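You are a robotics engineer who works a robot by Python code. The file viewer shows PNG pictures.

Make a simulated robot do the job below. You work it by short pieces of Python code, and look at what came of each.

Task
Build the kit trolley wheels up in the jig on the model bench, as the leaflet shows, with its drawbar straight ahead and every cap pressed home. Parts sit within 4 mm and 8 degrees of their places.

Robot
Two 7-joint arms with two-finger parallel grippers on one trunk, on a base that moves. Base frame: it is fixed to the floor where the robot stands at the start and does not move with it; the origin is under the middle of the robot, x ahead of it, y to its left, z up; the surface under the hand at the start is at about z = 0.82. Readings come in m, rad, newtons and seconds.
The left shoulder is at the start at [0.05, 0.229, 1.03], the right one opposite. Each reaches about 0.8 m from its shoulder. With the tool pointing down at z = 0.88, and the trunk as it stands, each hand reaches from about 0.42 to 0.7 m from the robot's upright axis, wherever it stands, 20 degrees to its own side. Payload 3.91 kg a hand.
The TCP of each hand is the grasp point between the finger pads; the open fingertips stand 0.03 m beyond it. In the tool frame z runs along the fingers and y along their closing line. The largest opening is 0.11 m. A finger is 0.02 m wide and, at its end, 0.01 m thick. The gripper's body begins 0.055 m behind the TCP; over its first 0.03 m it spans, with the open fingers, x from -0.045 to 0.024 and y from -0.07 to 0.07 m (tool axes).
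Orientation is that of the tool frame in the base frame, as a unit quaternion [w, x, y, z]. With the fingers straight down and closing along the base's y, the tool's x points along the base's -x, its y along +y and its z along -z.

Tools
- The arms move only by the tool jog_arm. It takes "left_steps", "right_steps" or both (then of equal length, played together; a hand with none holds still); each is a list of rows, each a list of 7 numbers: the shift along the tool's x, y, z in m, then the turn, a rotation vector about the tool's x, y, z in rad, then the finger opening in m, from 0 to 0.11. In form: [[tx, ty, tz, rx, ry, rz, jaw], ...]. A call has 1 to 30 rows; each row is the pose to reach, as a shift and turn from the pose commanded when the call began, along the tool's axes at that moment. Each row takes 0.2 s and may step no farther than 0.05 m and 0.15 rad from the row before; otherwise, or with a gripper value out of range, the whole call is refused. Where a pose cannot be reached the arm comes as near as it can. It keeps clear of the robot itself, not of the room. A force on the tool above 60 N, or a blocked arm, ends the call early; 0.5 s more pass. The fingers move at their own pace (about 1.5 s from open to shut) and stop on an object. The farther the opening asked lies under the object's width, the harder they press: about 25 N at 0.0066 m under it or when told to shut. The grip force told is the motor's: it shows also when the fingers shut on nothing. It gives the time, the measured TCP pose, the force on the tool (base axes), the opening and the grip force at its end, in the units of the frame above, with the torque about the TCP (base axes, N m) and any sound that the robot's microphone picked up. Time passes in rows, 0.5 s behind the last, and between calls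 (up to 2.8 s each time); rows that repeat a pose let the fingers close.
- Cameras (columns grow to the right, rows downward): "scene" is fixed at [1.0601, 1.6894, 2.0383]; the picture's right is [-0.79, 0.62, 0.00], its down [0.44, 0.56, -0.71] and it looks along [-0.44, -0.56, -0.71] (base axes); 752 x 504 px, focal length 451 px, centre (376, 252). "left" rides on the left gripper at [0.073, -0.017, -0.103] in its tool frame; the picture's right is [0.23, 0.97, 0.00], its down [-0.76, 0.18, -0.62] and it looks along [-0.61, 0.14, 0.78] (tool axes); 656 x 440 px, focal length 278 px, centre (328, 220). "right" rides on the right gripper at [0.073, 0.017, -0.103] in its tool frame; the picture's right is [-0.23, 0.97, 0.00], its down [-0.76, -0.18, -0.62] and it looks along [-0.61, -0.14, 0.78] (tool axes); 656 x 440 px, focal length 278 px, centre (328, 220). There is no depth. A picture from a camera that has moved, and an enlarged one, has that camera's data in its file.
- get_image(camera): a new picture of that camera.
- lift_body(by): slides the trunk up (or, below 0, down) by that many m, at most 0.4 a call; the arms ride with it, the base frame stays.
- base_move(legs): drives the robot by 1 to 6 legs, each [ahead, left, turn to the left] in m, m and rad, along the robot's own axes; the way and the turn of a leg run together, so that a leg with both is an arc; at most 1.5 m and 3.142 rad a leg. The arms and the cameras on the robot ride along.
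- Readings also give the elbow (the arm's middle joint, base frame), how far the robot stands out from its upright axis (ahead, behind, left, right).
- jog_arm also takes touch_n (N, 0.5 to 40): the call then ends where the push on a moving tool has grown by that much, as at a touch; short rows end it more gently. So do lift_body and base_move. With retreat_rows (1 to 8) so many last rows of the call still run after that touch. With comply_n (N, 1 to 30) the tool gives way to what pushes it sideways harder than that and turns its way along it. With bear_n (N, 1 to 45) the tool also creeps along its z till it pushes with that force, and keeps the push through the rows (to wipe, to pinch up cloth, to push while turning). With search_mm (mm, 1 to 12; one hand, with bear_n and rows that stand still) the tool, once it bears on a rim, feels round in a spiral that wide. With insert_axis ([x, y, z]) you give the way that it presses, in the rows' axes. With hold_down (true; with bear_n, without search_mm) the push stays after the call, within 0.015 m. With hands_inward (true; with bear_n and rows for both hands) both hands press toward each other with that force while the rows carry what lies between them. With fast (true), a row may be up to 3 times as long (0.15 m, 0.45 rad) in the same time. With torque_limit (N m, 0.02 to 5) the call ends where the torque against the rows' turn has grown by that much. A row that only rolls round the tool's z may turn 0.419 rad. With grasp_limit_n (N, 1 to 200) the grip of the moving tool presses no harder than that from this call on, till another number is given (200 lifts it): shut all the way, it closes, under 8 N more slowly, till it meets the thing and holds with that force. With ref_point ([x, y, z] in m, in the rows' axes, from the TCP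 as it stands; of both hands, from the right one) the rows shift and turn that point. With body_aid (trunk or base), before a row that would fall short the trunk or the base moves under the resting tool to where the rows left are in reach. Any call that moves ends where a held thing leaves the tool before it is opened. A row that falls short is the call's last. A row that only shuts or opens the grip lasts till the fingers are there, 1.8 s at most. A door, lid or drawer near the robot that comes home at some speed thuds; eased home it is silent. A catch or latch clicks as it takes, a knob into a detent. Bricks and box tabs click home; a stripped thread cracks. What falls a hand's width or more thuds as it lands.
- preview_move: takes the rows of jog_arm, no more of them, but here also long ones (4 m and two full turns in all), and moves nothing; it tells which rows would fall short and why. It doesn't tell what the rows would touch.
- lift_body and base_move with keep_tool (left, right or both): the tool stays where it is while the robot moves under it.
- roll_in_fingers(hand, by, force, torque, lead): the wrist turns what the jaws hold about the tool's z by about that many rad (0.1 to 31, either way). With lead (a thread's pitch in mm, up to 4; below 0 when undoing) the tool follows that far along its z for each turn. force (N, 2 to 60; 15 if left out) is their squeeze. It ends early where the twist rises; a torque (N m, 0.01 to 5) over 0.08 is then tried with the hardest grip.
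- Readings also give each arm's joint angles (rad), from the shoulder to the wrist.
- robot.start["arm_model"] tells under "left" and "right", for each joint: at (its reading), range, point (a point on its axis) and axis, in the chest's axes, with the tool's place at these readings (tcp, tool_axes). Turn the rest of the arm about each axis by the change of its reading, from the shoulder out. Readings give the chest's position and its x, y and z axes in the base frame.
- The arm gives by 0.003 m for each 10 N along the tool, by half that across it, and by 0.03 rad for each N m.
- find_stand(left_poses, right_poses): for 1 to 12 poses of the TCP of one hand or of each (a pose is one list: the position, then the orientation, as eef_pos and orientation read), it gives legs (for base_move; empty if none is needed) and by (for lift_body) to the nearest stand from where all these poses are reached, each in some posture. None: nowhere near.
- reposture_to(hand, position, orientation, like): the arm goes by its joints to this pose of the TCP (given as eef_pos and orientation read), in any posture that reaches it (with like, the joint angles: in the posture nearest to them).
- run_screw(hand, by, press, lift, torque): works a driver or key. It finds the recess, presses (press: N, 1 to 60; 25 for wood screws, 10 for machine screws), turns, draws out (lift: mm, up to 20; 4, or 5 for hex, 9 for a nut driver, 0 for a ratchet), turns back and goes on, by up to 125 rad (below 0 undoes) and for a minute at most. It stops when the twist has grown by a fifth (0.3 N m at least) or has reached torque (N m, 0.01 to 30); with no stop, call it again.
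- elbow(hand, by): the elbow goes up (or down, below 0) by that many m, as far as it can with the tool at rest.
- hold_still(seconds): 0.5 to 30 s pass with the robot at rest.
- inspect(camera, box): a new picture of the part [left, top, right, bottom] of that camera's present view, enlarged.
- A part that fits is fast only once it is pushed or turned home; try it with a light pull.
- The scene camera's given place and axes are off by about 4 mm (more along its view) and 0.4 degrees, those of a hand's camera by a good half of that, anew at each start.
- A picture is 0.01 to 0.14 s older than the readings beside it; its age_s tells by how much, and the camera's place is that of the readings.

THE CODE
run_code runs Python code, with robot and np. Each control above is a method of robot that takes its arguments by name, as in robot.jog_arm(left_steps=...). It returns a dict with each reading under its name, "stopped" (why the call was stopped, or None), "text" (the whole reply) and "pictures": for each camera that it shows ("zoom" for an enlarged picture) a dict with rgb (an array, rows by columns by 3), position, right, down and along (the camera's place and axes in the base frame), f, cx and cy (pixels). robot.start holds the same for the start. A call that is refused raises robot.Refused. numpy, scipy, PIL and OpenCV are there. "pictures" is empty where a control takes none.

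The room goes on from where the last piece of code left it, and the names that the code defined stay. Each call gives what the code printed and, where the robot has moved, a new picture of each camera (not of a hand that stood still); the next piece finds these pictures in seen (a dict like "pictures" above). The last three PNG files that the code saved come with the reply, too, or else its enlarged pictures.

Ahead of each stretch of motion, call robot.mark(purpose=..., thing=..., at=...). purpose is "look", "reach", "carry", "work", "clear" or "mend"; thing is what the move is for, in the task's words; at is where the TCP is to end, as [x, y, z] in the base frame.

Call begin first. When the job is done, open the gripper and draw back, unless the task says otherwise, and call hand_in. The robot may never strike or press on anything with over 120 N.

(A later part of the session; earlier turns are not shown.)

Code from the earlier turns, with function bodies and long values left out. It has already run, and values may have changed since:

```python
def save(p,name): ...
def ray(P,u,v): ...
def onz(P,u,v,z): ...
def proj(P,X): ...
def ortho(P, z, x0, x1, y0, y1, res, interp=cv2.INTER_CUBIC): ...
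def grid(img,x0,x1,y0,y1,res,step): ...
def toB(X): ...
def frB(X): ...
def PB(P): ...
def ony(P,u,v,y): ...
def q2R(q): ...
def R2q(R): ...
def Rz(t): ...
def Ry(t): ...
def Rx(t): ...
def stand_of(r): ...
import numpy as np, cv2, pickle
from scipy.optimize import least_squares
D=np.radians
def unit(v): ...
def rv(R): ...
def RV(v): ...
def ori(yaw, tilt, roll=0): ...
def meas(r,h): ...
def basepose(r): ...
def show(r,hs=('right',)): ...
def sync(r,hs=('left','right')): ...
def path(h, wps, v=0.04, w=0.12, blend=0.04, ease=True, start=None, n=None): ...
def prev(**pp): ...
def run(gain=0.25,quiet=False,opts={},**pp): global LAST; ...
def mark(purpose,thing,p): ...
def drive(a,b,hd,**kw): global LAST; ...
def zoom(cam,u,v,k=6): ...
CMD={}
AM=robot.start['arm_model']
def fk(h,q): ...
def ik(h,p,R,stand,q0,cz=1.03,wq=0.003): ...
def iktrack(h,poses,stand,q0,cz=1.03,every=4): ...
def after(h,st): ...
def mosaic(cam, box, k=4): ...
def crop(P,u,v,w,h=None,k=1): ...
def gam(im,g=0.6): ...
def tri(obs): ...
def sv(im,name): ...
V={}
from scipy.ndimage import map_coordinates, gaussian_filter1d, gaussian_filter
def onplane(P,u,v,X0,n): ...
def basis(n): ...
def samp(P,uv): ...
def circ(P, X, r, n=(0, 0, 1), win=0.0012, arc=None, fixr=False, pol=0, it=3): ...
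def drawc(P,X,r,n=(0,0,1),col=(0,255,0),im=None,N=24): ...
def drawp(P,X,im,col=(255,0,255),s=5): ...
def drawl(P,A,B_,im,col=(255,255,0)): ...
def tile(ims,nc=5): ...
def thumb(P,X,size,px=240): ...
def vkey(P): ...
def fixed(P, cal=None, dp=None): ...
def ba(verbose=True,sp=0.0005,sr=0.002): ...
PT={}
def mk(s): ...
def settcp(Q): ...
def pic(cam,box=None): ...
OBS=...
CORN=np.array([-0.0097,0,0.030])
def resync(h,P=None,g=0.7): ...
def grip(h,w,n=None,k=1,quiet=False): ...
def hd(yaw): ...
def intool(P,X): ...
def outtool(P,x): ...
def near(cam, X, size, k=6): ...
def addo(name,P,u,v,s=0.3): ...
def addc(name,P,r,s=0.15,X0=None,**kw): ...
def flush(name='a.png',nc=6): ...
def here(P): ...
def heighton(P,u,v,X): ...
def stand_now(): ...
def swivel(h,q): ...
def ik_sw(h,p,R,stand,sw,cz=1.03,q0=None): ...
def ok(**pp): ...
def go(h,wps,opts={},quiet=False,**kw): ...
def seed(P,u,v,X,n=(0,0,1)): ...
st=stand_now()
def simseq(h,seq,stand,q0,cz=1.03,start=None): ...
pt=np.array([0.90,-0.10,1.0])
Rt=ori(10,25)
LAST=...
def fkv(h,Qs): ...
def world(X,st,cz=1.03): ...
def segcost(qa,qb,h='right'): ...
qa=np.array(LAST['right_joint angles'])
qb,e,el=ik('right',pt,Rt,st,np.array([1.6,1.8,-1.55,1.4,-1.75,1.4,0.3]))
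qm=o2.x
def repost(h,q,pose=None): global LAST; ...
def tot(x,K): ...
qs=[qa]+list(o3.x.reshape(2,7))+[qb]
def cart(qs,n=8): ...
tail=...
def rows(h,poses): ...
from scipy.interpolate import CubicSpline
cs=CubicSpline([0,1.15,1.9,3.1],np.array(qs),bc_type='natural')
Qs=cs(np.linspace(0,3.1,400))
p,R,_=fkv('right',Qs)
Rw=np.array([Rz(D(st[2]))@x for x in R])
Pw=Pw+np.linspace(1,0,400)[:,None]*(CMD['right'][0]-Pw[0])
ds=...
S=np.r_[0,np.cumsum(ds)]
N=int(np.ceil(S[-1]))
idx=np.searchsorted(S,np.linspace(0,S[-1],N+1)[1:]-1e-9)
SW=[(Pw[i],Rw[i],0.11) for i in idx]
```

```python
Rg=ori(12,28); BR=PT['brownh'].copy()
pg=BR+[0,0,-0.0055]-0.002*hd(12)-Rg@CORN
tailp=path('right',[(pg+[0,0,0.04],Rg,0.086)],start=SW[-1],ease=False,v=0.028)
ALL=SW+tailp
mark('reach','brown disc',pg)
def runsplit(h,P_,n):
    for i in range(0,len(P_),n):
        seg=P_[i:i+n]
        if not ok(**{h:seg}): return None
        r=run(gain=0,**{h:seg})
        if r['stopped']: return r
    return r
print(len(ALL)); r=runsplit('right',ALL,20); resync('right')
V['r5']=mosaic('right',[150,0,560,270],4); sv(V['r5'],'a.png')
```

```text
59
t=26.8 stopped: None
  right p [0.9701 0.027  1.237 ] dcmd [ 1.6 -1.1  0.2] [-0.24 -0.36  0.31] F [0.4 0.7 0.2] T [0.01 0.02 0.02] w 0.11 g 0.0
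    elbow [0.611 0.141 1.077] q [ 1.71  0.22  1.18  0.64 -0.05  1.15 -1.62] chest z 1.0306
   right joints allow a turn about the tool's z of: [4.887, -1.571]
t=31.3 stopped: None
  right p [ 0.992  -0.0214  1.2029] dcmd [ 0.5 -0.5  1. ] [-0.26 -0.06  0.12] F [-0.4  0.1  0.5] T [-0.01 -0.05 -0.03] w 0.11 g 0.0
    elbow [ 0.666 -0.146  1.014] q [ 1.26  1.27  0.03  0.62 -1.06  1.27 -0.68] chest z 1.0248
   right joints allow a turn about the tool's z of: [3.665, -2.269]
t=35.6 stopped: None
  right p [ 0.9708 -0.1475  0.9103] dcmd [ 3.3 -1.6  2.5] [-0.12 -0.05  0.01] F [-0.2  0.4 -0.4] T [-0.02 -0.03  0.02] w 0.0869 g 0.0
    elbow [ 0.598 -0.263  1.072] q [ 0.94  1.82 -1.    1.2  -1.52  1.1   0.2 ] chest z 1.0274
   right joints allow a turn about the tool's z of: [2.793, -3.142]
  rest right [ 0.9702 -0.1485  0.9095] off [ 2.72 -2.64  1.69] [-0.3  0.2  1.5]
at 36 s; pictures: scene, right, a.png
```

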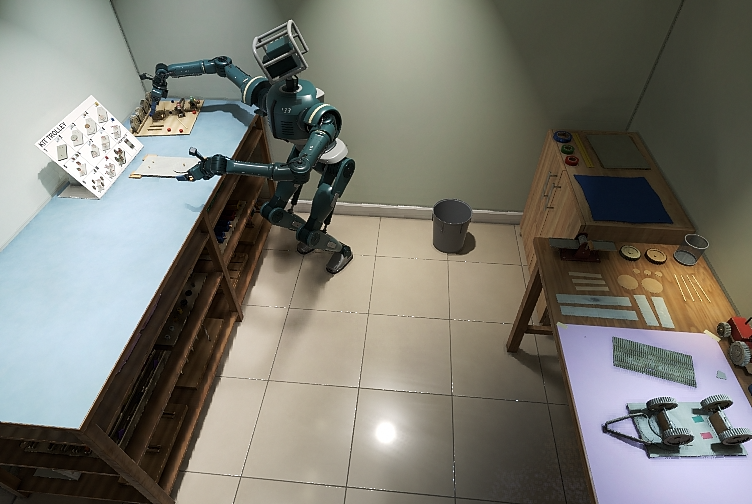

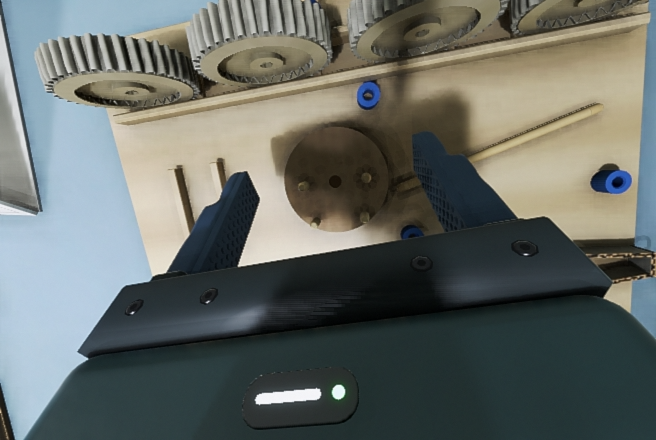

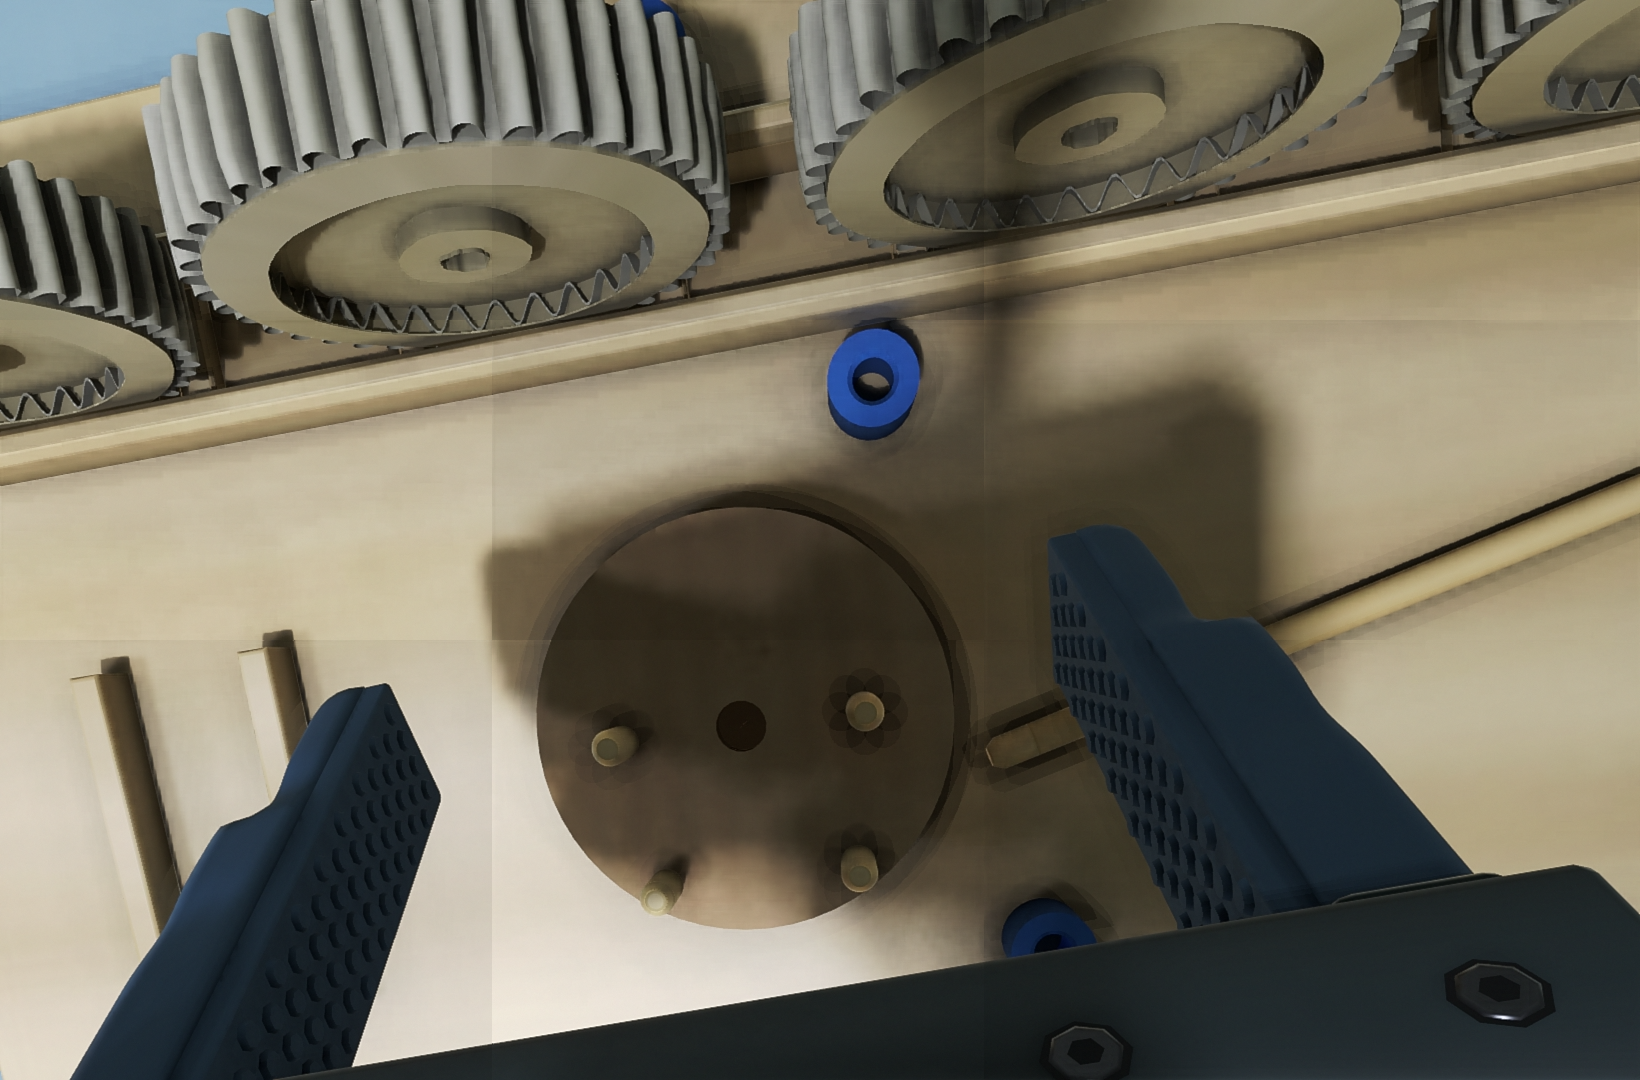

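```python
V['r5l']=mosaic('right',[20,0,240,140],6); V['r5r']=mosaic('right',[480,0,656,220],5); V['r5m']=mosaic('right',[260,0,369,73],6)
sv(V['r5l'],'b.png'); sv(tile([V['r5r']['rgb'],V['r5m']['rgb']],2),'c.png')
addc('brownh',V['r5'],0.0043,win=0.002); 
PT['blueB']=onz(fixed(V['r5']),874,378,0.838); addc('blueB',V['r5'],0.0075); addc('blueB',V['r2'],0.0075,X0=onz(fixed(V['r2']),1119,59,0.838))
addc('blueC',V['r5r'],0.0075,win=0.002); addc('blueC',V['r2b'],0.0075); addc('blueC',V['r1'],0.0075)
for n,uv in {'bpL':(607,747),'bpR':(865,711),'dpL':(654,900),'dpR':(860,876)}.items(): addo(n,V['r5'],*uv,0.4)
addo('w2',V['r5'],466,260); addo('w3',V['r5'],1090,132)
Q=fixed(V['r4'])
addc('sFL',V['r4'],0.0033,win=0.0015); addc('sFR',V['r4'],0.0033,win=0.0015); addc('sRR',V['r4'],0.0033,win=0.0015)
flush(); ba(['brownh','blueB','blueC','w1','w2','bpL','bpR','dpL','dpR','pFR','trayFL','king'])
print(circ(fixed(V['r5']),PT['brownh'],0.036,win=0.002)[:3])
```

```text
brownh [ 0.975  -0.1452  0.8423] dia 8.60 0.02
blueB [ 1.0315 -0.1659  0.838 ] dia 15.04 0.02
blueB [ 1.0315 -0.1651  0.838 ] dia 15.04 0.05
blueC [ 0.9767 -0.3248  0.8381] dia 14.91 0.01
blueC [ 0.9764 -0.3241  0.8381] dia 14.93 0.03
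blueC [ 0.9769 -0.3243  0.8381] dia 14.93 0.05
sFL [0.5911 0.3722 0.8274] dia 5.75 0.04
sFR [0.591  0.2048 0.8272] dia 5.77 0.04
sRR [0.8835 0.2028 0.8271] dia 9.85 0.16
cost 33.4 n 107 finger [-0.4  -0.08 -0.35]
left [ 0.11 -0.65 -2.3   2.6  -0.39  1.45] +- [0.56 0.29 0.77 1.27 1.64 1.23]
right [-2.35 -1.23 -0.8   2.65 -3.78  2.01] +- [0.56 0.28 0.71 1.38 1.7  0.99]
scene [-0.  0.  0. -0. -0.  0.] +- [5. 5. 5. 7. 7. 7.]
dp max [0.5  0.43 0.67 1.69 1.29 1.6 ]
blueB    [ 1.0316 -0.1654  0.8375] [0.6 0.4 1.2] [0.1, 0.2]
blueC    [ 0.9767 -0.3247  0.8373] [0.6 0.6 1. ] [0.1, 0.4, 0.5]
bpL      [ 0.9721 -0.1238  0.854 ] [0.4 0.4 1.1] [0.8, 0.1, 0.4]
bpR      [ 0.9784 -0.1655  0.8541] [0.5 0.4 1.1] [0.9, 0.3, 0.5]
brownh   [ 0.975  -0.1447  0.8415] [0.4 0.3 1. ] [0.5, 0.3, 0.0, 0.2]
dpL      [ 0.9468 -0.1315  0.8544] [0.4 0.4 1.1] [0.3, 0.3, 0.2]
dpR      [ 0.9519 -0.1655  0.8543] [0.4 0.4 1.1] [0.5, 0.8, 0.4]
king     [0.6632 0.2879 0.8477] [0.3 0.3 0.8] [1.4, 0.3]
pFR      [0.6005 0.2135 0.8293] [0.4 0.4 0.7] [0.0, 0.3, 0.2]
trayFL   [ 0.7578 -0.0064  0.8242] [0.8 0.9 1.1] [0.5, 0.6]
w1       [ 1.0302 -0.0197  0.8636] [1.4 0.8 2.6] [0.1, 0.2, 0.1]
w2       [ 1.0423 -0.1062  0.8651] [0.7 0.5 1.4] [0.2, 0.9, 0.4]
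(array([ 0.97506496, -0.14467551,  0.84149495]), np.float64(0.03606246645650355), 0.018252261708946498)
at 36 s; pictures: b.png, c.png, a.png
```

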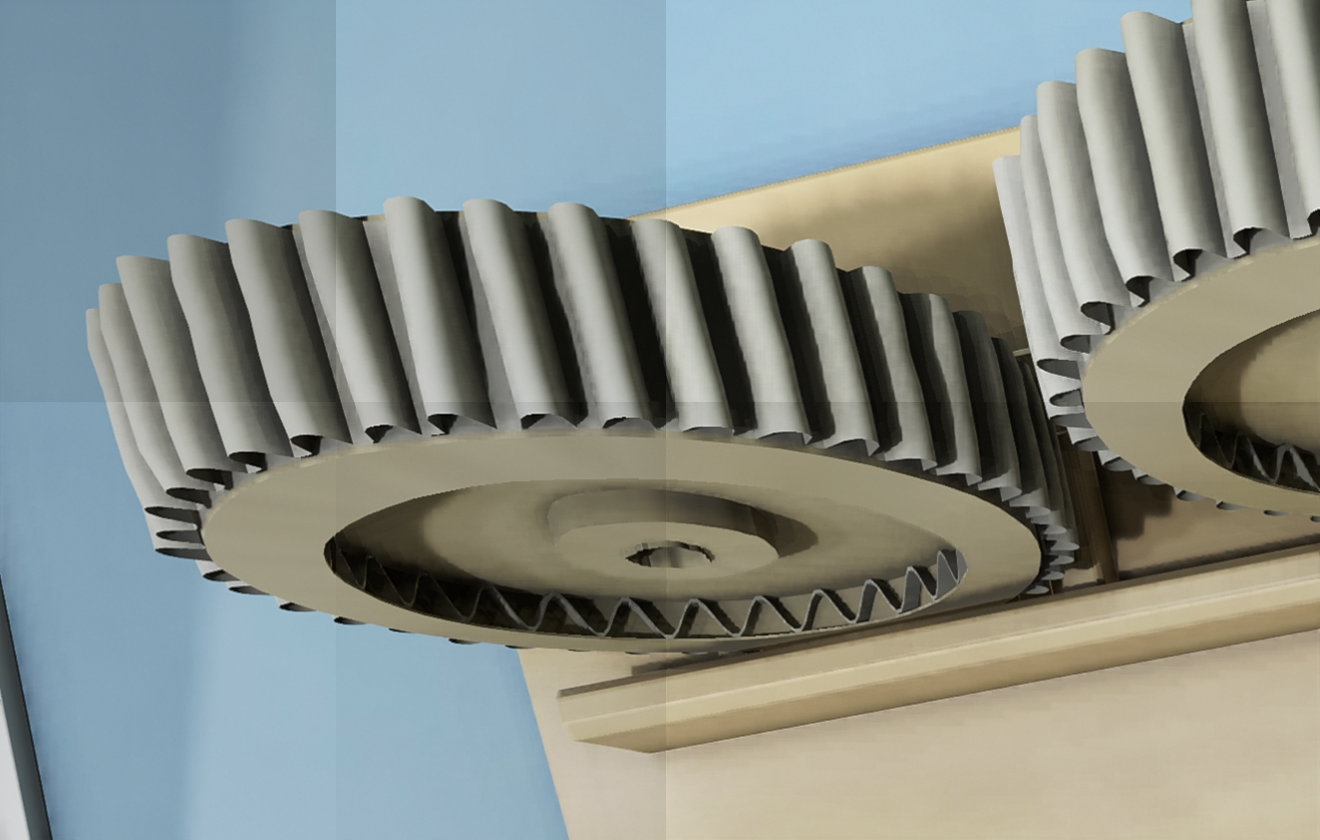

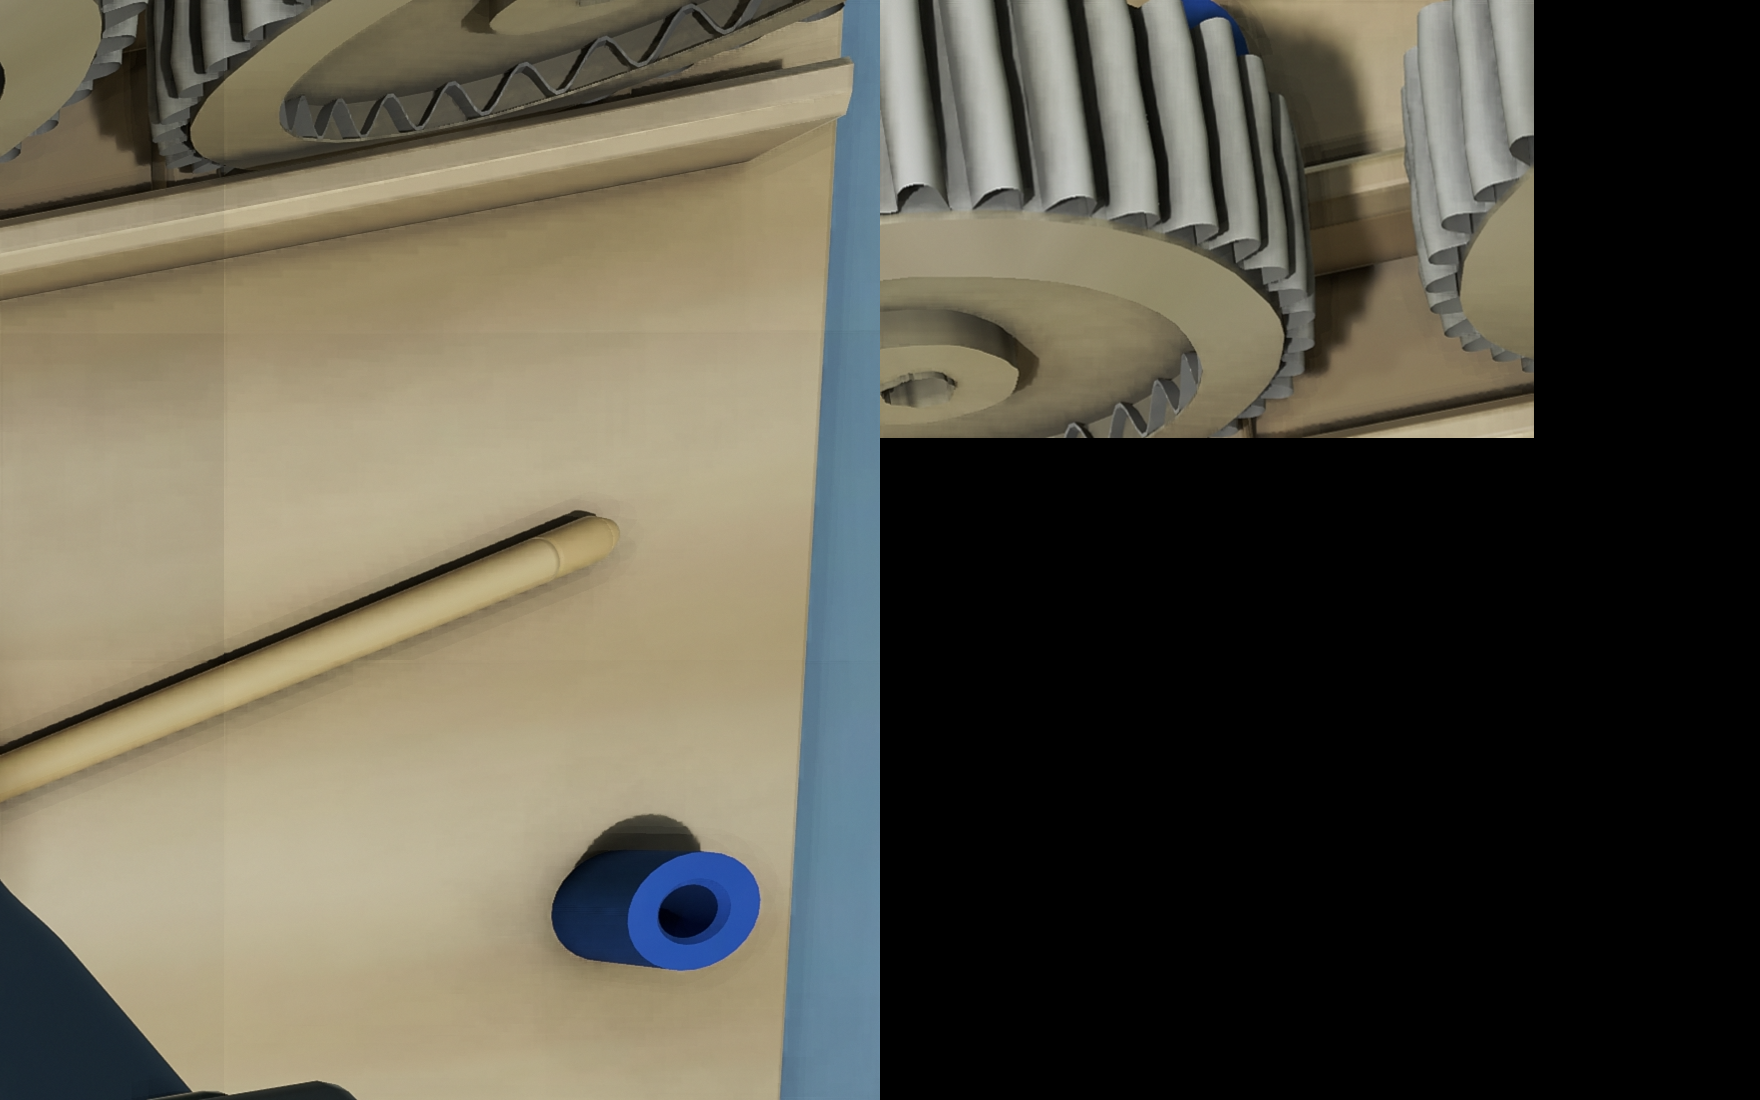

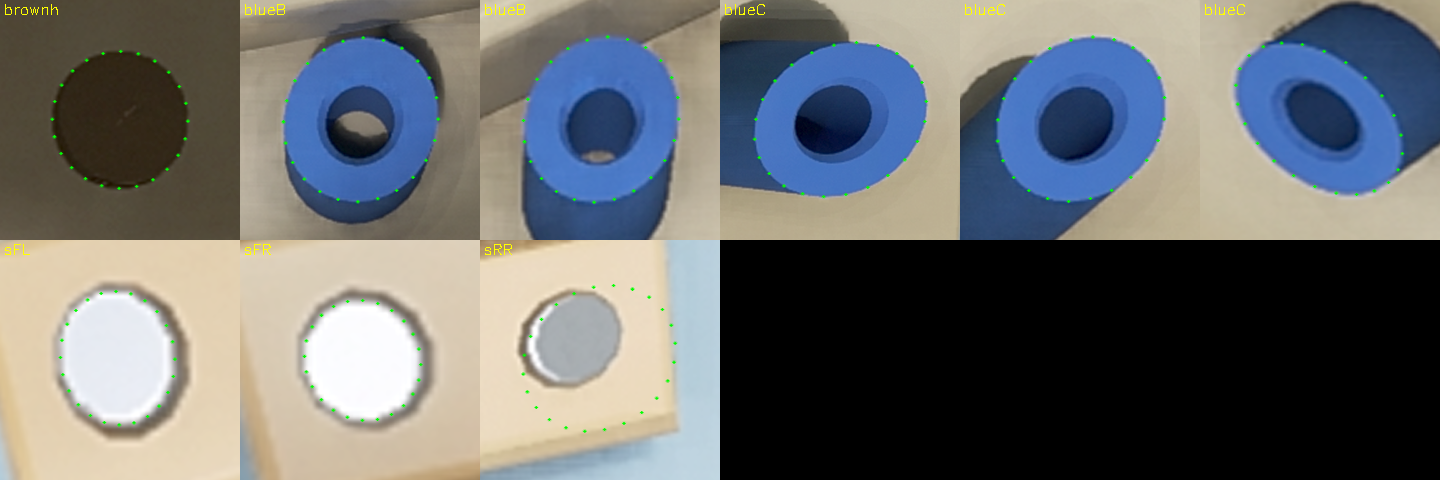

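```python
OBS[:]=[o for o in OBS if not(o[0]=='sRR' and o[1] is V['r4'])]
src=open('lib4.py').read(); src=src[src.index('def ba('):src.index('PT={}')]
src=src.replace("        return np.concatenate(R_)","        R_.append([(X[names.index(n)][ax]-val)/sg for n,ax,val,sg in PRI])\n        return np.concatenate(R_)").replace("cal['left']/([0.002]*3+[0.004]*3),cal['right']/([0.002]*3+[0.004]*3)","cal['left']/([0.003]*3+[0.004]*3),cal['right']/([0.003]*3+[0.004]*3)")
exec(src)
PRI=[]; ba(['pFR','pFL','trayFL','brownh','grey'])
PRI=[('pFL',2,0.8317,0.0005)]; ba(['pFR','pFL','pRL','trayFL','trayFR','brownh','grey','king','blueB','red2','yel','pinL','w2','dbR'])
print(circ(fixed(V['r5']),PT['brownh'],0.036,win=0.002)[:3], circ(fixed(V['r3']),PT['grey'],0.052,win=0.002)[:3])
```

```text
cost 29.9 n 105 finger [-0.37  0.11 -0.63]
left [ 0.3  -0.82 -3.04  2.28 -0.06  0.86] +- [0.6  0.3  0.87 1.28 1.66 1.26]
right [-2.08 -1.27 -1.52  2.21 -4.03  1.81] +- [0.6  0.29 0.81 1.4  1.73 1.03]
scene [ 0. -0.  0.  0. -0.  0.] +- [5. 5. 5. 7. 7. 7.]
dp max [0.48 0.48 0.61 1.71 1.28 1.48]
brownh   [ 0.9748 -0.1447  0.8422] [0.4 0.3 1.1] [0.5, 0.4, 0.0, 0.1]
grey     [ 0.9492 -0.0421  0.842 ] [0.4 0.4 1.2] [0.3, 0.5, 0.3]
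pFL      [0.6005 0.3631 0.8301] [0.4 0.3 0.7] [0.4, 1.3]
pFR      [0.6004 0.2133 0.8296] [0.4 0.5 0.8] [0.1, 0.4, 0.2]
trayFL   [ 0.7575 -0.0064  0.8248] [0.8 0.9 1.2] [0.5, 0.6]
cost 31.6 n 106 finger [-0.3   0.51 -0.55]
left [ 0.85 -0.96 -3.92  2.26 -0.17  0.7 ] +- [0.52 0.29 0.73 1.28 1.66 1.26]
right [-1.53 -1.11 -2.4   2.56 -4.32  1.79] +- [0.52 0.28 0.66 1.39 1.72 1.03]
scene [ 0.  0. -0.  0. -0. -0.] +- [5. 5. 5. 7. 7. 7.]
dp max [0.54 0.45 0.62 1.55 1.62 1.34]
blueB    [ 1.0315 -0.1655  0.8392] [0.6 0.4 1.2] [0.1, 0.2]
brownh   [ 0.9749 -0.1448  0.8431] [0.4 0.3 0.9] [0.5, 0.4, 0.0, 0.1]
dbR      [ 0.922  -0.2389  0.8426] [0.8 0.7 1.8] [0.3, 0.2]
grey     [ 0.9492 -0.0422  0.843 ] [0.4 0.4 1.1] [0.2, 0.5, 0.3]
king     [0.6631 0.2879 0.849 ] [0.3 0.3 0.7] [1.5, 0.3]
pFL      [0.6004 0.3631 0.8312] [0.4 0.3 0.4] [0.4, 1.4]
pFR      [0.6002 0.2133 0.8305] [0.4 0.5 0.6] [0.1, 0.6, 0.3]
pRL      [0.8747 0.3616 0.8303] [0.7 0.6 0.8] [0.0, 0.0]
pinL     [0.823  0.3083 0.8436] [0.5 0.4 0.8] [1.1, 0.5, 0.8, 0.3, 0.1]
red2     [ 0.8036 -0.0201  0.8381] [0.5 0.5 0.9] [0.8, 0.1, 0.7]
trayFL   [ 0.7575 -0.0066  0.8257] [0.8 0.9 1. ] [0.6, 0.6]
trayFR   [ 0.8125 -0.371   0.827 ] [0.7 1.3 1.5] [0.2, 0.4]
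w2       [ 1.0422 -0.1063  0.8668] [0.7 0.5 1.3] [0.2, 0.9, 0.4]
yel      [ 0.8611 -0.3464  0.8376] [0.6 0.8 1.5] [0.8, 0.5]
(array([ 0.97487544, -0.14482151,  0.84314412]), np.float64(0.03608397443474383), 0.01871269867293295) (array([ 0.94927149, -0.04220542,  0.8430195 ]), np.float64(0.052133834366990935), 0.02242414021273776)
at 36 s; pictures: none, as the robot has not moved
```

```python
here(V['r5'])
pg=PT['brownh']+[0,0,-0.0068]-0.0015*hd(12)-Rg@CORN
print(pg,pg-CMD['right'][0]); c=CMD['right'][0]
r=go('right',[([pg[0],pg[1],c[2]-0.015],Rg,0.082),(pg,Rg)],v=0.012,blend=0.008)
r=grip('right',0.063,15); resync('right')
V['b1']=mosaic('right',[250,90,420,260],6); sv(V['b1'],'a.png')
```

```text
[ 0.96798495 -0.14626603  0.86738642] [-0.00217972  0.00182797 -0.04226032]
t=37.1 stopped: None
  right p [ 0.9674 -0.1454  0.868 ] dcmd [-0.6  0.9  0.6] [-0.12 -0.05  0.01] F [ 0.6  0.3 -0.7] T [0.   0.   0.01] w 0.0816 g 0.0
    elbow [ 0.6   -0.262  1.07 ] q [ 0.92  1.82 -1.12  1.24 -1.47  0.96  0.23] chest z 1.0274
   right joints allow a turn about the tool's z of: [2.793, -3.142]
t=38.1 stopped: None
  right p [ 0.9666 -0.1457  0.8678] dcmd [-1.4  0.6  0.4] [-0.12 -0.05  0.01] F [-0.1 -0.9 -0.6] T [0. 0. 0.] w 0.0713 g 14.6
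    elbow [ 0.598 -0.263  1.072] q [ 0.92  1.82 -1.12  1.24 -1.47  0.96  0.23] chest z 1.0274
   right joints allow a turn about the tool's z of: [2.793, -3.142]
  rest right [ 0.9668 -0.1468  0.8678] off [-1.22 -0.53  0.38] [-2.3 -1.2 -0.2]
at 38 s; pictures: scene, right, a.png
```

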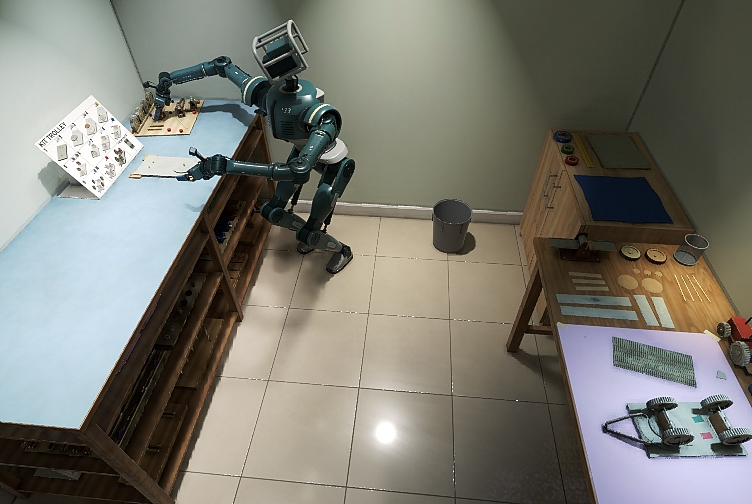

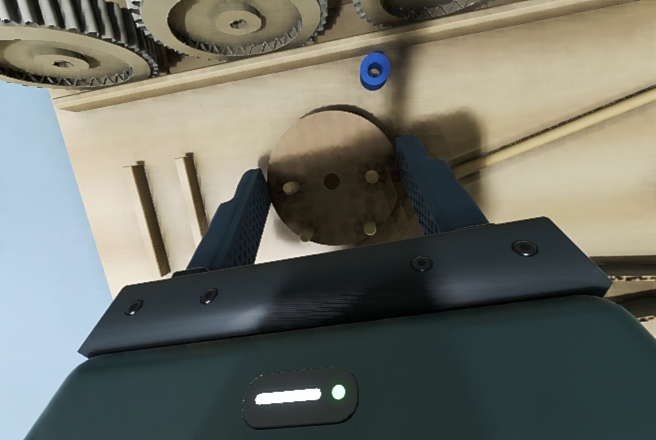

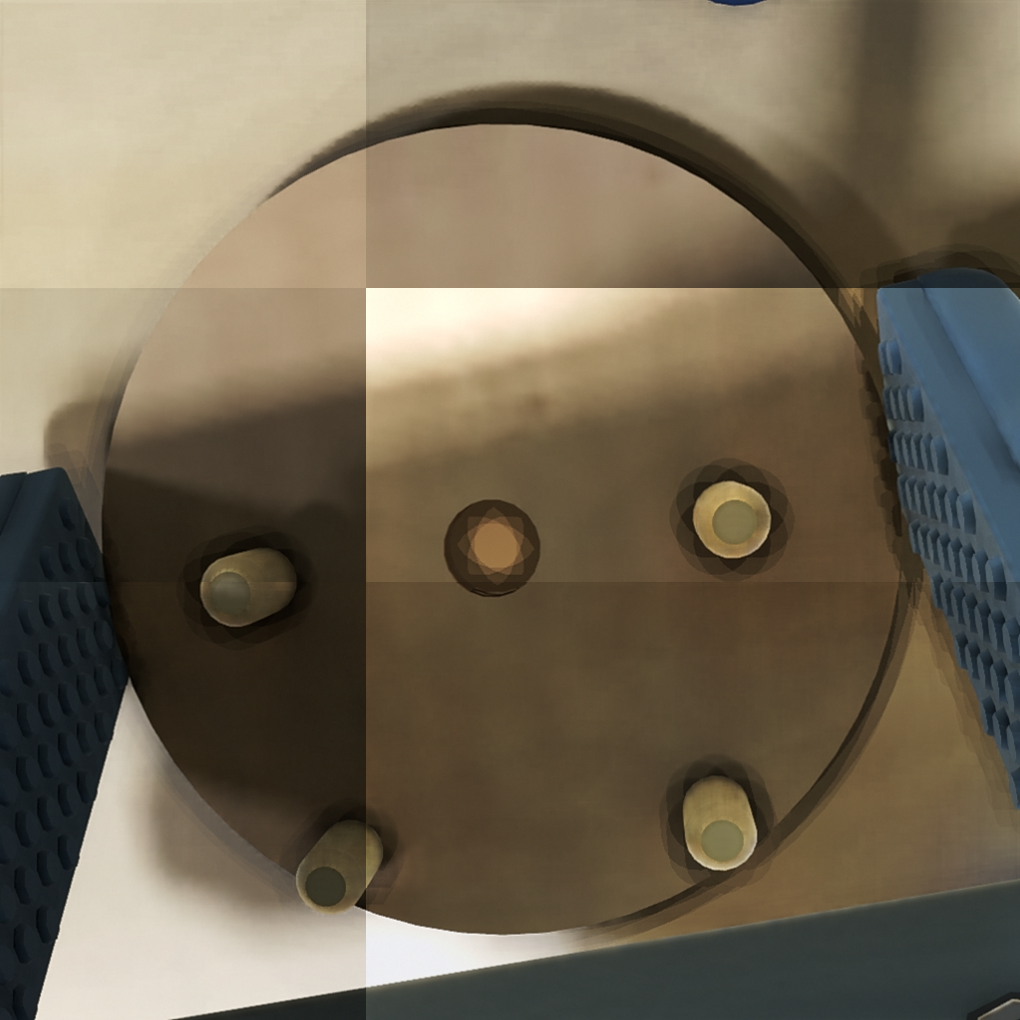

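```python
def elb(h,P_,verbose=False):
    q=np.array(LAST[h+'_joint angles']); st_=stand_now(); cz=LAST['chest position'][2]; E=[]; lo,hi=np.array(AM[h]['range']).T; mg=9; w=0
    for p,R,j in P_:
        q,e,el=ik(h,p,R,st_,q,cz); E.append(el); mg=min(mg,np.min(np.minimum(q-lo,hi-q))); w=max(w,e)
    E=np.array(E); print('  model',h,'rows',len(P_),'elbow min b %.2f min z %.2f'%(E[:,1].min(),E[:,2].min()),'margin %.2f err %.4f'%(mg,w),np.round(q,2))
    return E[:,1].min()>-0.325 and E[:,2].min()>0.905
def go(h,wps,opts={},quiet=False,force=False,**kw):
    P_=path(h,wps,**kw)
    if not ok(**{h:P_}): raise RuntimeError('preview failed')
    if len(P_)>8 and not elb(h,P_) and not force: raise RuntimeError('elbow near wall or bench')
    return run(gain=0,opts=opts,quiet=quiet,**{h:P_})
Q=fixed(V['b1']); X,r_,e,_=circ(Q,PT['brownh'],0.0043,win=0.002); print(X,r_); print(circ(Q,X,0.036)[:3])
held=intool(Q,X)
pins={n:circ(Q,onz(Q,*uv,0.856),0.0018,win=0.0005)[0] for n,uv in {'bpL':(229,591),'bpR':(735,521),'dpL':(326,887),'dpR':(722,841)}.items()}
for n,p in pins.items(): print(n,np.round(Rz(-D(8.6))@(p-X)*1000,2))
ang=lambda v:np.degrees(np.arctan2(v[1],v[0]))
y1=ang(pins['bpL']-pins['bpR'])-90; y2=ang(pins['dpL']-pins['dpR'])-90; print(y1,y2,held)
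PLY=-0.3
Rp=Rz(D(PLY-(y1+y2)/2))@Q['tcp'][1]
KING=PT['king'].copy()
ph=np.array([KING[0],KING[1],0.852+0.006+0.007])-Rp@held
mark('carry','brown disc',ph-[0,0,0.02]); c=CMD['right'][0]
r=go('right',[(c+[0,0,0.04],None),([0.86,0.02,0.935],None),(ph+[0.012,-0.02,0.03],Rp),(ph,Rp)],blend=0.03); resync('right')
V['b2']=mosaic('right',[250,90,420,260],6); sv(V['b2'],'a.png')
```

```text
[ 0.97414496 -0.14529701  0.84314412] 0.004351268359538017
(array([ 0.97416235, -0.14527145,  0.84314412]), np.float64(0.03613881881337562), 0.017383043298837046)
bpL [-0.37 21.55 12.86]
bpR [ -0.04 -21.12  12.86]
dpL [-26.23  17.19  12.86]
dpR [-26.24 -17.09  12.86]
9.04169275432568 8.592022432914874 [-0.00492887  0.00000205  0.02527289]
  model right rows 17 elbow min b -0.27 min z 0.98 margin 0.02 err 0.0000 [ 1.36  0.8  -1.21  1.88 -2.14  1.97  1.8 ]
t=42.1 stopped: None
  right p [0.6565 0.2887 0.8893] dcmd [ 0.9  1.  -0.3] [ 0.02  0.13 -0.05] F [-0.1  0.1 -0.7] T [-0.03  0.02 -0.01] w 0.0712 g 13.7
    elbow [0.678 0.004 1.026] q [ 1.54  0.83 -1.44  1.88 -2.02  1.85  1.87] chest z 1.0281
   right joints allow a turn about the tool's z of: [1.222, -4.887]
  rest right [0.6569 0.2883 0.8871] off [ 1.28  0.65 -2.5 ] [0.3 2.7 1.1]
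at 42 s; pictures: scene, right, a.png
```

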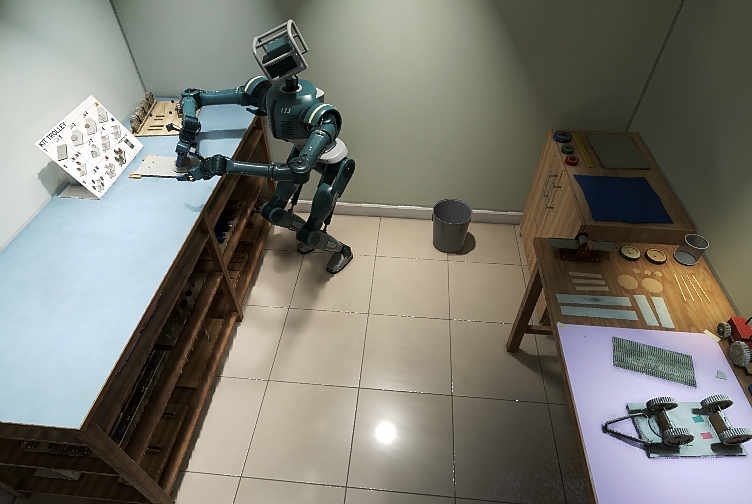

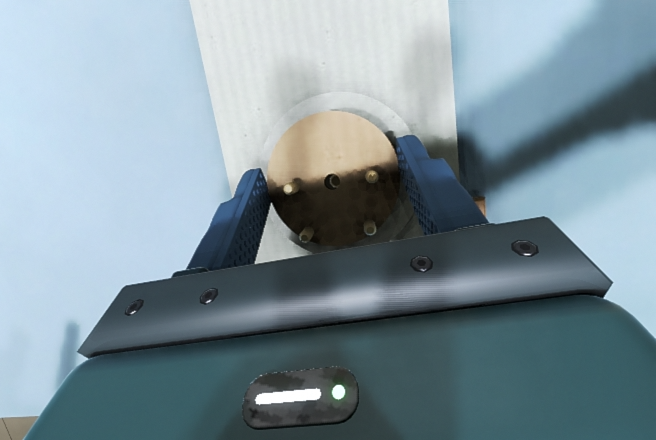

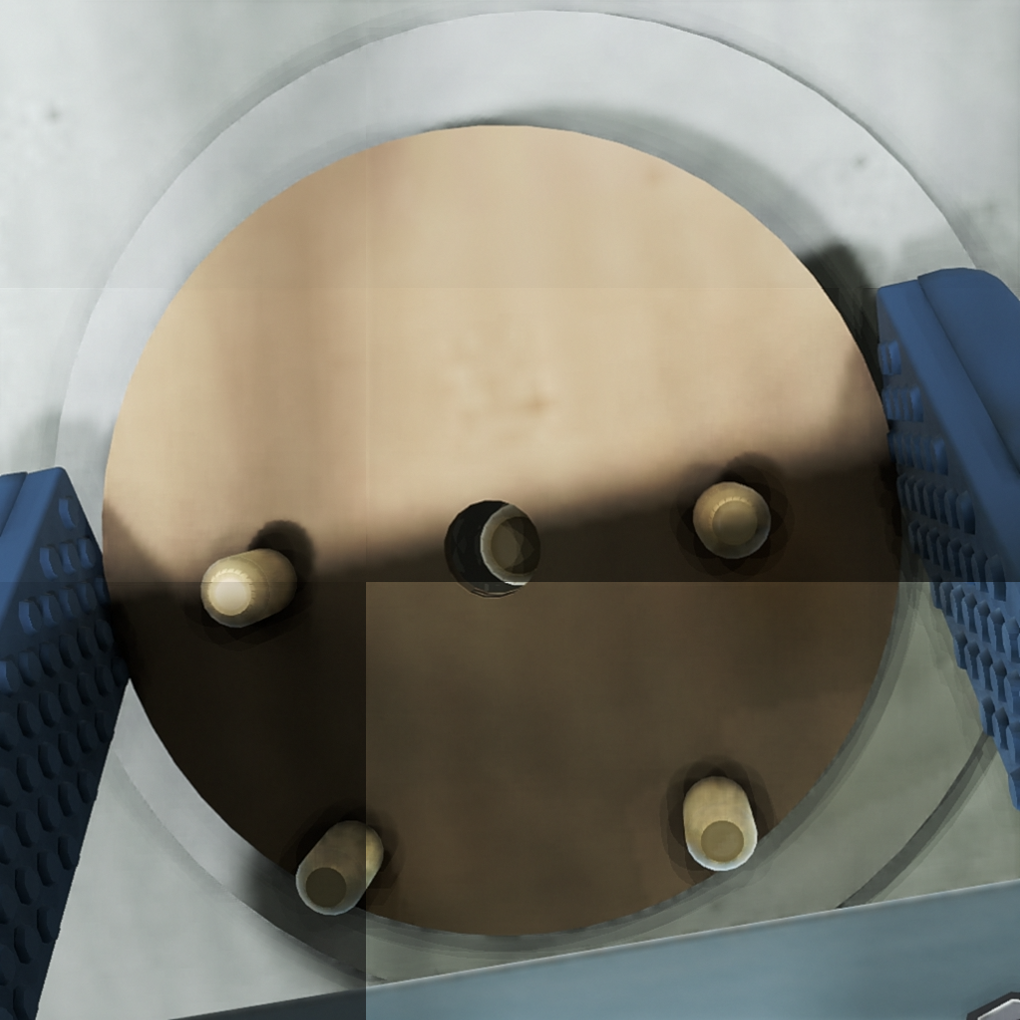

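```python
def circz(P,X,r,n=(0,0,1),**kw):
    # circle of known radius: also finds its distance
    X=np.array(X,float)
    for i in range(2):
        X,r_,e,_=circ(P,X,r,n,**kw); X=P['position']+(X-P['position'])*r/r_
    return X,e
Q=here(V['b2'])
Xg,e=circz(Q,[KING[0],KING[1],0.837],0.0521,win=0.003,arc=lambda d:d[:,0]>0.3); print('grey',Xg,e)
Xb,e=circz(Q,outtool(Q,held),0.0361,win=0.002); print('brown',Xb,e)
Xk,_,e,_=circ(Q,onz(Q,523,543,Xg[2]+0.012),0.004,win=0.0008,fixr=True,arc=lambda d:d[:,1]>0.2); print('king',Xk,e)
d=np.r_[(Xk-Xb)[:2],0]; dz=Xb[2]-0.006-Xg[2]; print(d,dz)
c=CMD['right'][0]
assert np.linalg.norm(d)<0.004
r=go('right',[(c+d+[0,0,-0.003],None),(c+d+[0,0,-dz+0.0015],None)],v=0.004,blend=0.001,opts={'touch_n':3})
resync('right')
sv(tile([gam(pic('right',[250,100,420,214])['rgb']),pic('left',[360,70,490,157])['rgb']],2),'a.png')
```

```text
grey [0.66355924 0.28727274 0.83519409] 0.015487678901136642
brown [0.66421148 0.28857489 0.86260373] 0.020546817580827784
king [0.66356565 0.28732126 0.84719409] 0.02197255104947112
[-0.00064583 -0.00125363  0.        ] 0.021409642546778462
t=44.1 stopped: None
  right p [0.6542 0.287  0.8696] dcmd [-2.   0.   2.4] [0.08 0.01 0.02] F [0.4 0.1 0.5] T [0.08 0.   0.  ] w 0.0712 g 14.4
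    elbow [0.677 0.005 1.014] q [ 1.5   0.84 -1.45  1.9  -2.06  1.82  1.89] chest z 1.0281
   right joints allow a turn about the tool's z of: [1.222, -4.887]
  rest right [0.6548 0.2862 0.8687] off [-1.39 -0.82  1.51] [-0.3  0.1 -1.4]
at 44 s; pictures: scene, right, a.png
```

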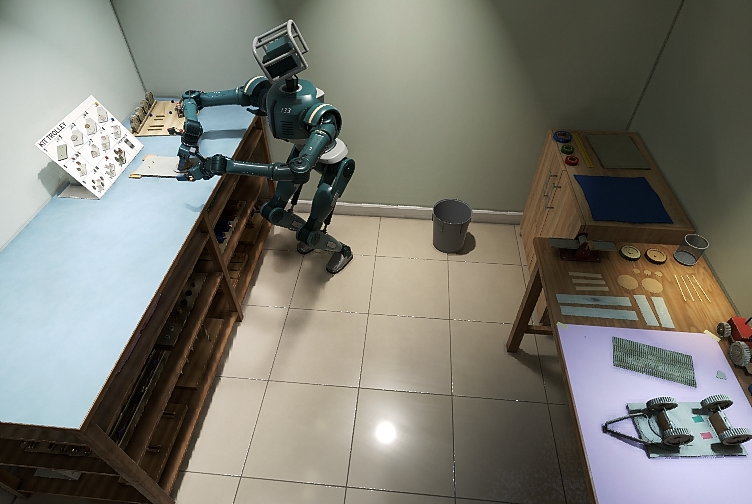

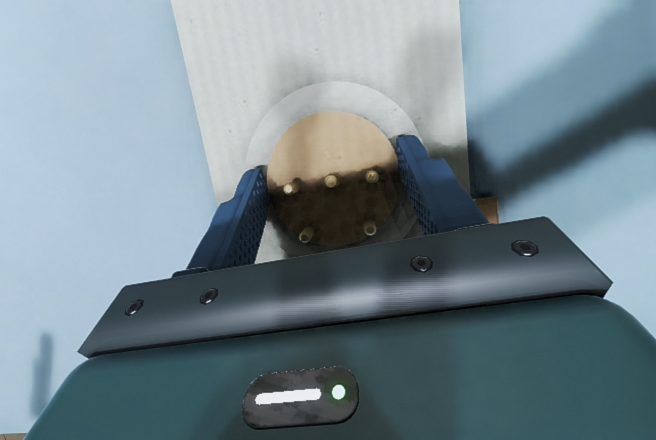

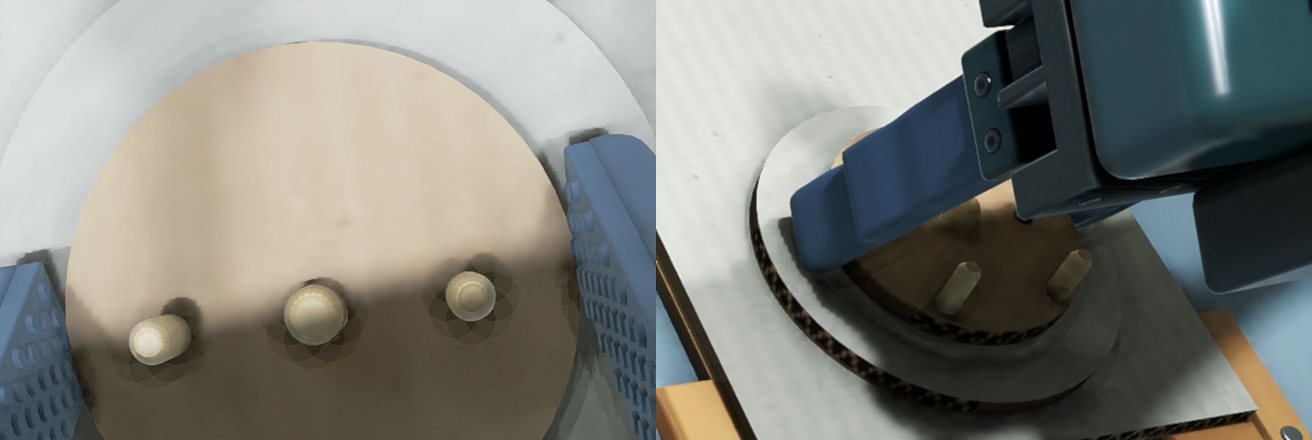

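```python
def edge(P,A,B_,side,win=0.002,n=40,pol=0):
    # finds an edge near the segment A-B, searching along 'side'; returns the moved end points and the misfit
    A=np.array(A,float); B_=np.array(B_,float); side=unit(side); t=np.linspace(0,1,n); s=np.linspace(-win,win,61)
    pts=(A+t[:,None]*(B_-A))[:,None,:]+s[None,:,None]*side
    I=np.sqrt(samp(P,proj(P,pts))+4); G=gaussian_filter1d(I,1.5,axis=1,order=1); g=np.linalg.norm(G,axis=2) if pol==0 else pol*G.sum(2)
    j=np.argmax(g[:,1:-1],1)+1; ii=np.arange(n); a,b,c=g[ii,j-1],g[ii,j],g[ii,j+1]; o=s[j]+np.clip(0.5*(a-c)/(a-2*b+c-1e-9),-1,1)*(s[1]-s[0])
    f=least_squares(lambda x:(x[0]+(x[1]-x[0])*t-o*1000),[np.median(o)*1000]*2,loss='cauchy',f_scale=0.1)
    return A+side*f.x[0]/1000,B_+side*f.x[1]/1000,float(np.median(abs(f.fun)))
V['b3']=mosaic('right',[160,0,490,260],4); Q=here(V['b3'])
Xg,e=circz(Q,[KING[0],KING[1],0.837],0.0521,win=0.003,arc=lambda d:d[:,0]>0.3); Xb,e2=circz(Q,outtool(Q,held),0.0361,win=0.002); print(Xg,e,Xb,e2)
z=Xg[2]-0.006
A,B_,e=edge(Q,[0.67,0.3627,z],[0.745,0.3623,z],[0,1,0],0.003); print(A,B_,e,ang(B_-A))
A,B_,e=edge(Q,[0.67,0.213,z],[0.725,0.2126,z],[0,1,0],0.003); print(A,B_,e,ang(B_-A))
Q1=fixed(V['b1']); pp={n:circ(Q,outtool(Q,intool(Q1,p)),0.0018,win=0.0005)[0] for n,p in pins.items()}
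print(ang(pp['bpL']-pp['bpR'])-90,ang(pp['dpL']-pp['dpR'])-90)
sv(np.zeros((8,8,3),np.uint8),'a.png')
```

```text
[0.66241344 0.28647993 0.8361958 ] 0.0171901629978866 [0.66216375 0.28650887 0.84425484] 0.019642109638527566
[0.67       0.36163608 0.8301958 ] [0.745      0.36153035 0.8301958 ] 0.009164268440163659 -0.08077073120278759
[0.67       0.21115114 0.8301958 ] [0.725      0.21107564 0.8301958 ] 0.01002946909466762 -0.07865710933441944
-0.7352727413437776 -0.4825297705260283
at 44 s; pictures: a.png
```

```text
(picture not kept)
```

```python
F={k:fixed(P) for k,P in V.items()}
def t2(*o): 
    X,e=tri([(F[n],u,v) for n,u,v in o]); return np.round(X,4),e
print('yel',circ(F['r2b'],PT['yel'],0.0085)[:3],circ(F['r1'],PT['yel'],0.0085)[:3])
print('red4',circ(F['r2b'],onz(F['r2b'],888,826,0.8378),0.009,fixr=True)[:3],circ(F['r1'],onz(F['r1'],369,177,0.8378),0.009,fixr=True)[:3])
print('green tube left end',t2(('r1',636,423),('l2',1598,97)))
print('green tube right end',t2(('r1',410,348),('r2b',826,760)))
print('red tube left end',t2(('r1',853,746),('r2b',57,862),('l2',1434,12)))
print('comb teeth',t2(('r1',440,211),('r2b',806,861)),t2(('r1',402,188),('r2b',860,848)),t2(('r1',360,360),('r2b',777,616)))
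print('bench edge',onz(F['r2b'],1008,0,0.819),onz(F['r2b'],1128,1190,0.819),onz(F['r1'],190,0,0.819),onz(F['r1'],3,548,0.819))
bb=(0.80,0.93,-0.40,-0.24); res=0.0002
sv(tile([grid(ortho(F['r1'],0.85,*bb,res),*bb,res,0.02),grid(ortho(F['r2b'],0.85,*bb,res),*bb,res,0.02)],2),'a.png')
sv(pic('scene',[150,100,240,200]),'b.png'); sv(pic('left'),'c.png')
```

```text
yel (array([ 0.86123624, -0.34654535,  0.83758676]), np.float64(0.008505813411723061), 0.036112154953915655) (array([ 0.86155331, -0.34650758,  0.83758676]), np.float64(0.008532826749533248), 0.04138576555488651)
red4 (array([ 0.83173487, -0.3376957 ,  0.8378    ]), 0.009, 0.056796051216324396) (array([ 0.83190599, -0.33775344,  0.8378    ]), 0.009, 0.049247438148150996)
green tube left end (array([ 0.8254, -0.255 ,  0.8714]), [0.02, 0.02])
green tube right end (array([ 0.8478, -0.3063,  0.8712]), [0.39, 0.39])
red tube left end (array([ 0.8577, -0.164 ,  0.8826]), [0.64, 0.67, 0.08])
comb teeth (array([ 0.8274, -0.3219,  0.8375]), [0.43, 0.43]) (array([ 0.8281, -0.3307,  0.84  ]), [0.52, 0.52]) (array([ 0.8795, -0.3261,  0.831 ]), [0.7, 0.7])
bench edge [ 0.99543734 -0.39131724  0.819     ] [ 0.74061093 -0.38999404  0.819     ] [ 0.83246314 -0.39201169  0.819     ] [ 1.01159708 -0.39165972  0.819     ]
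at 44 s; pictures: a.png, b.png, c.png
```

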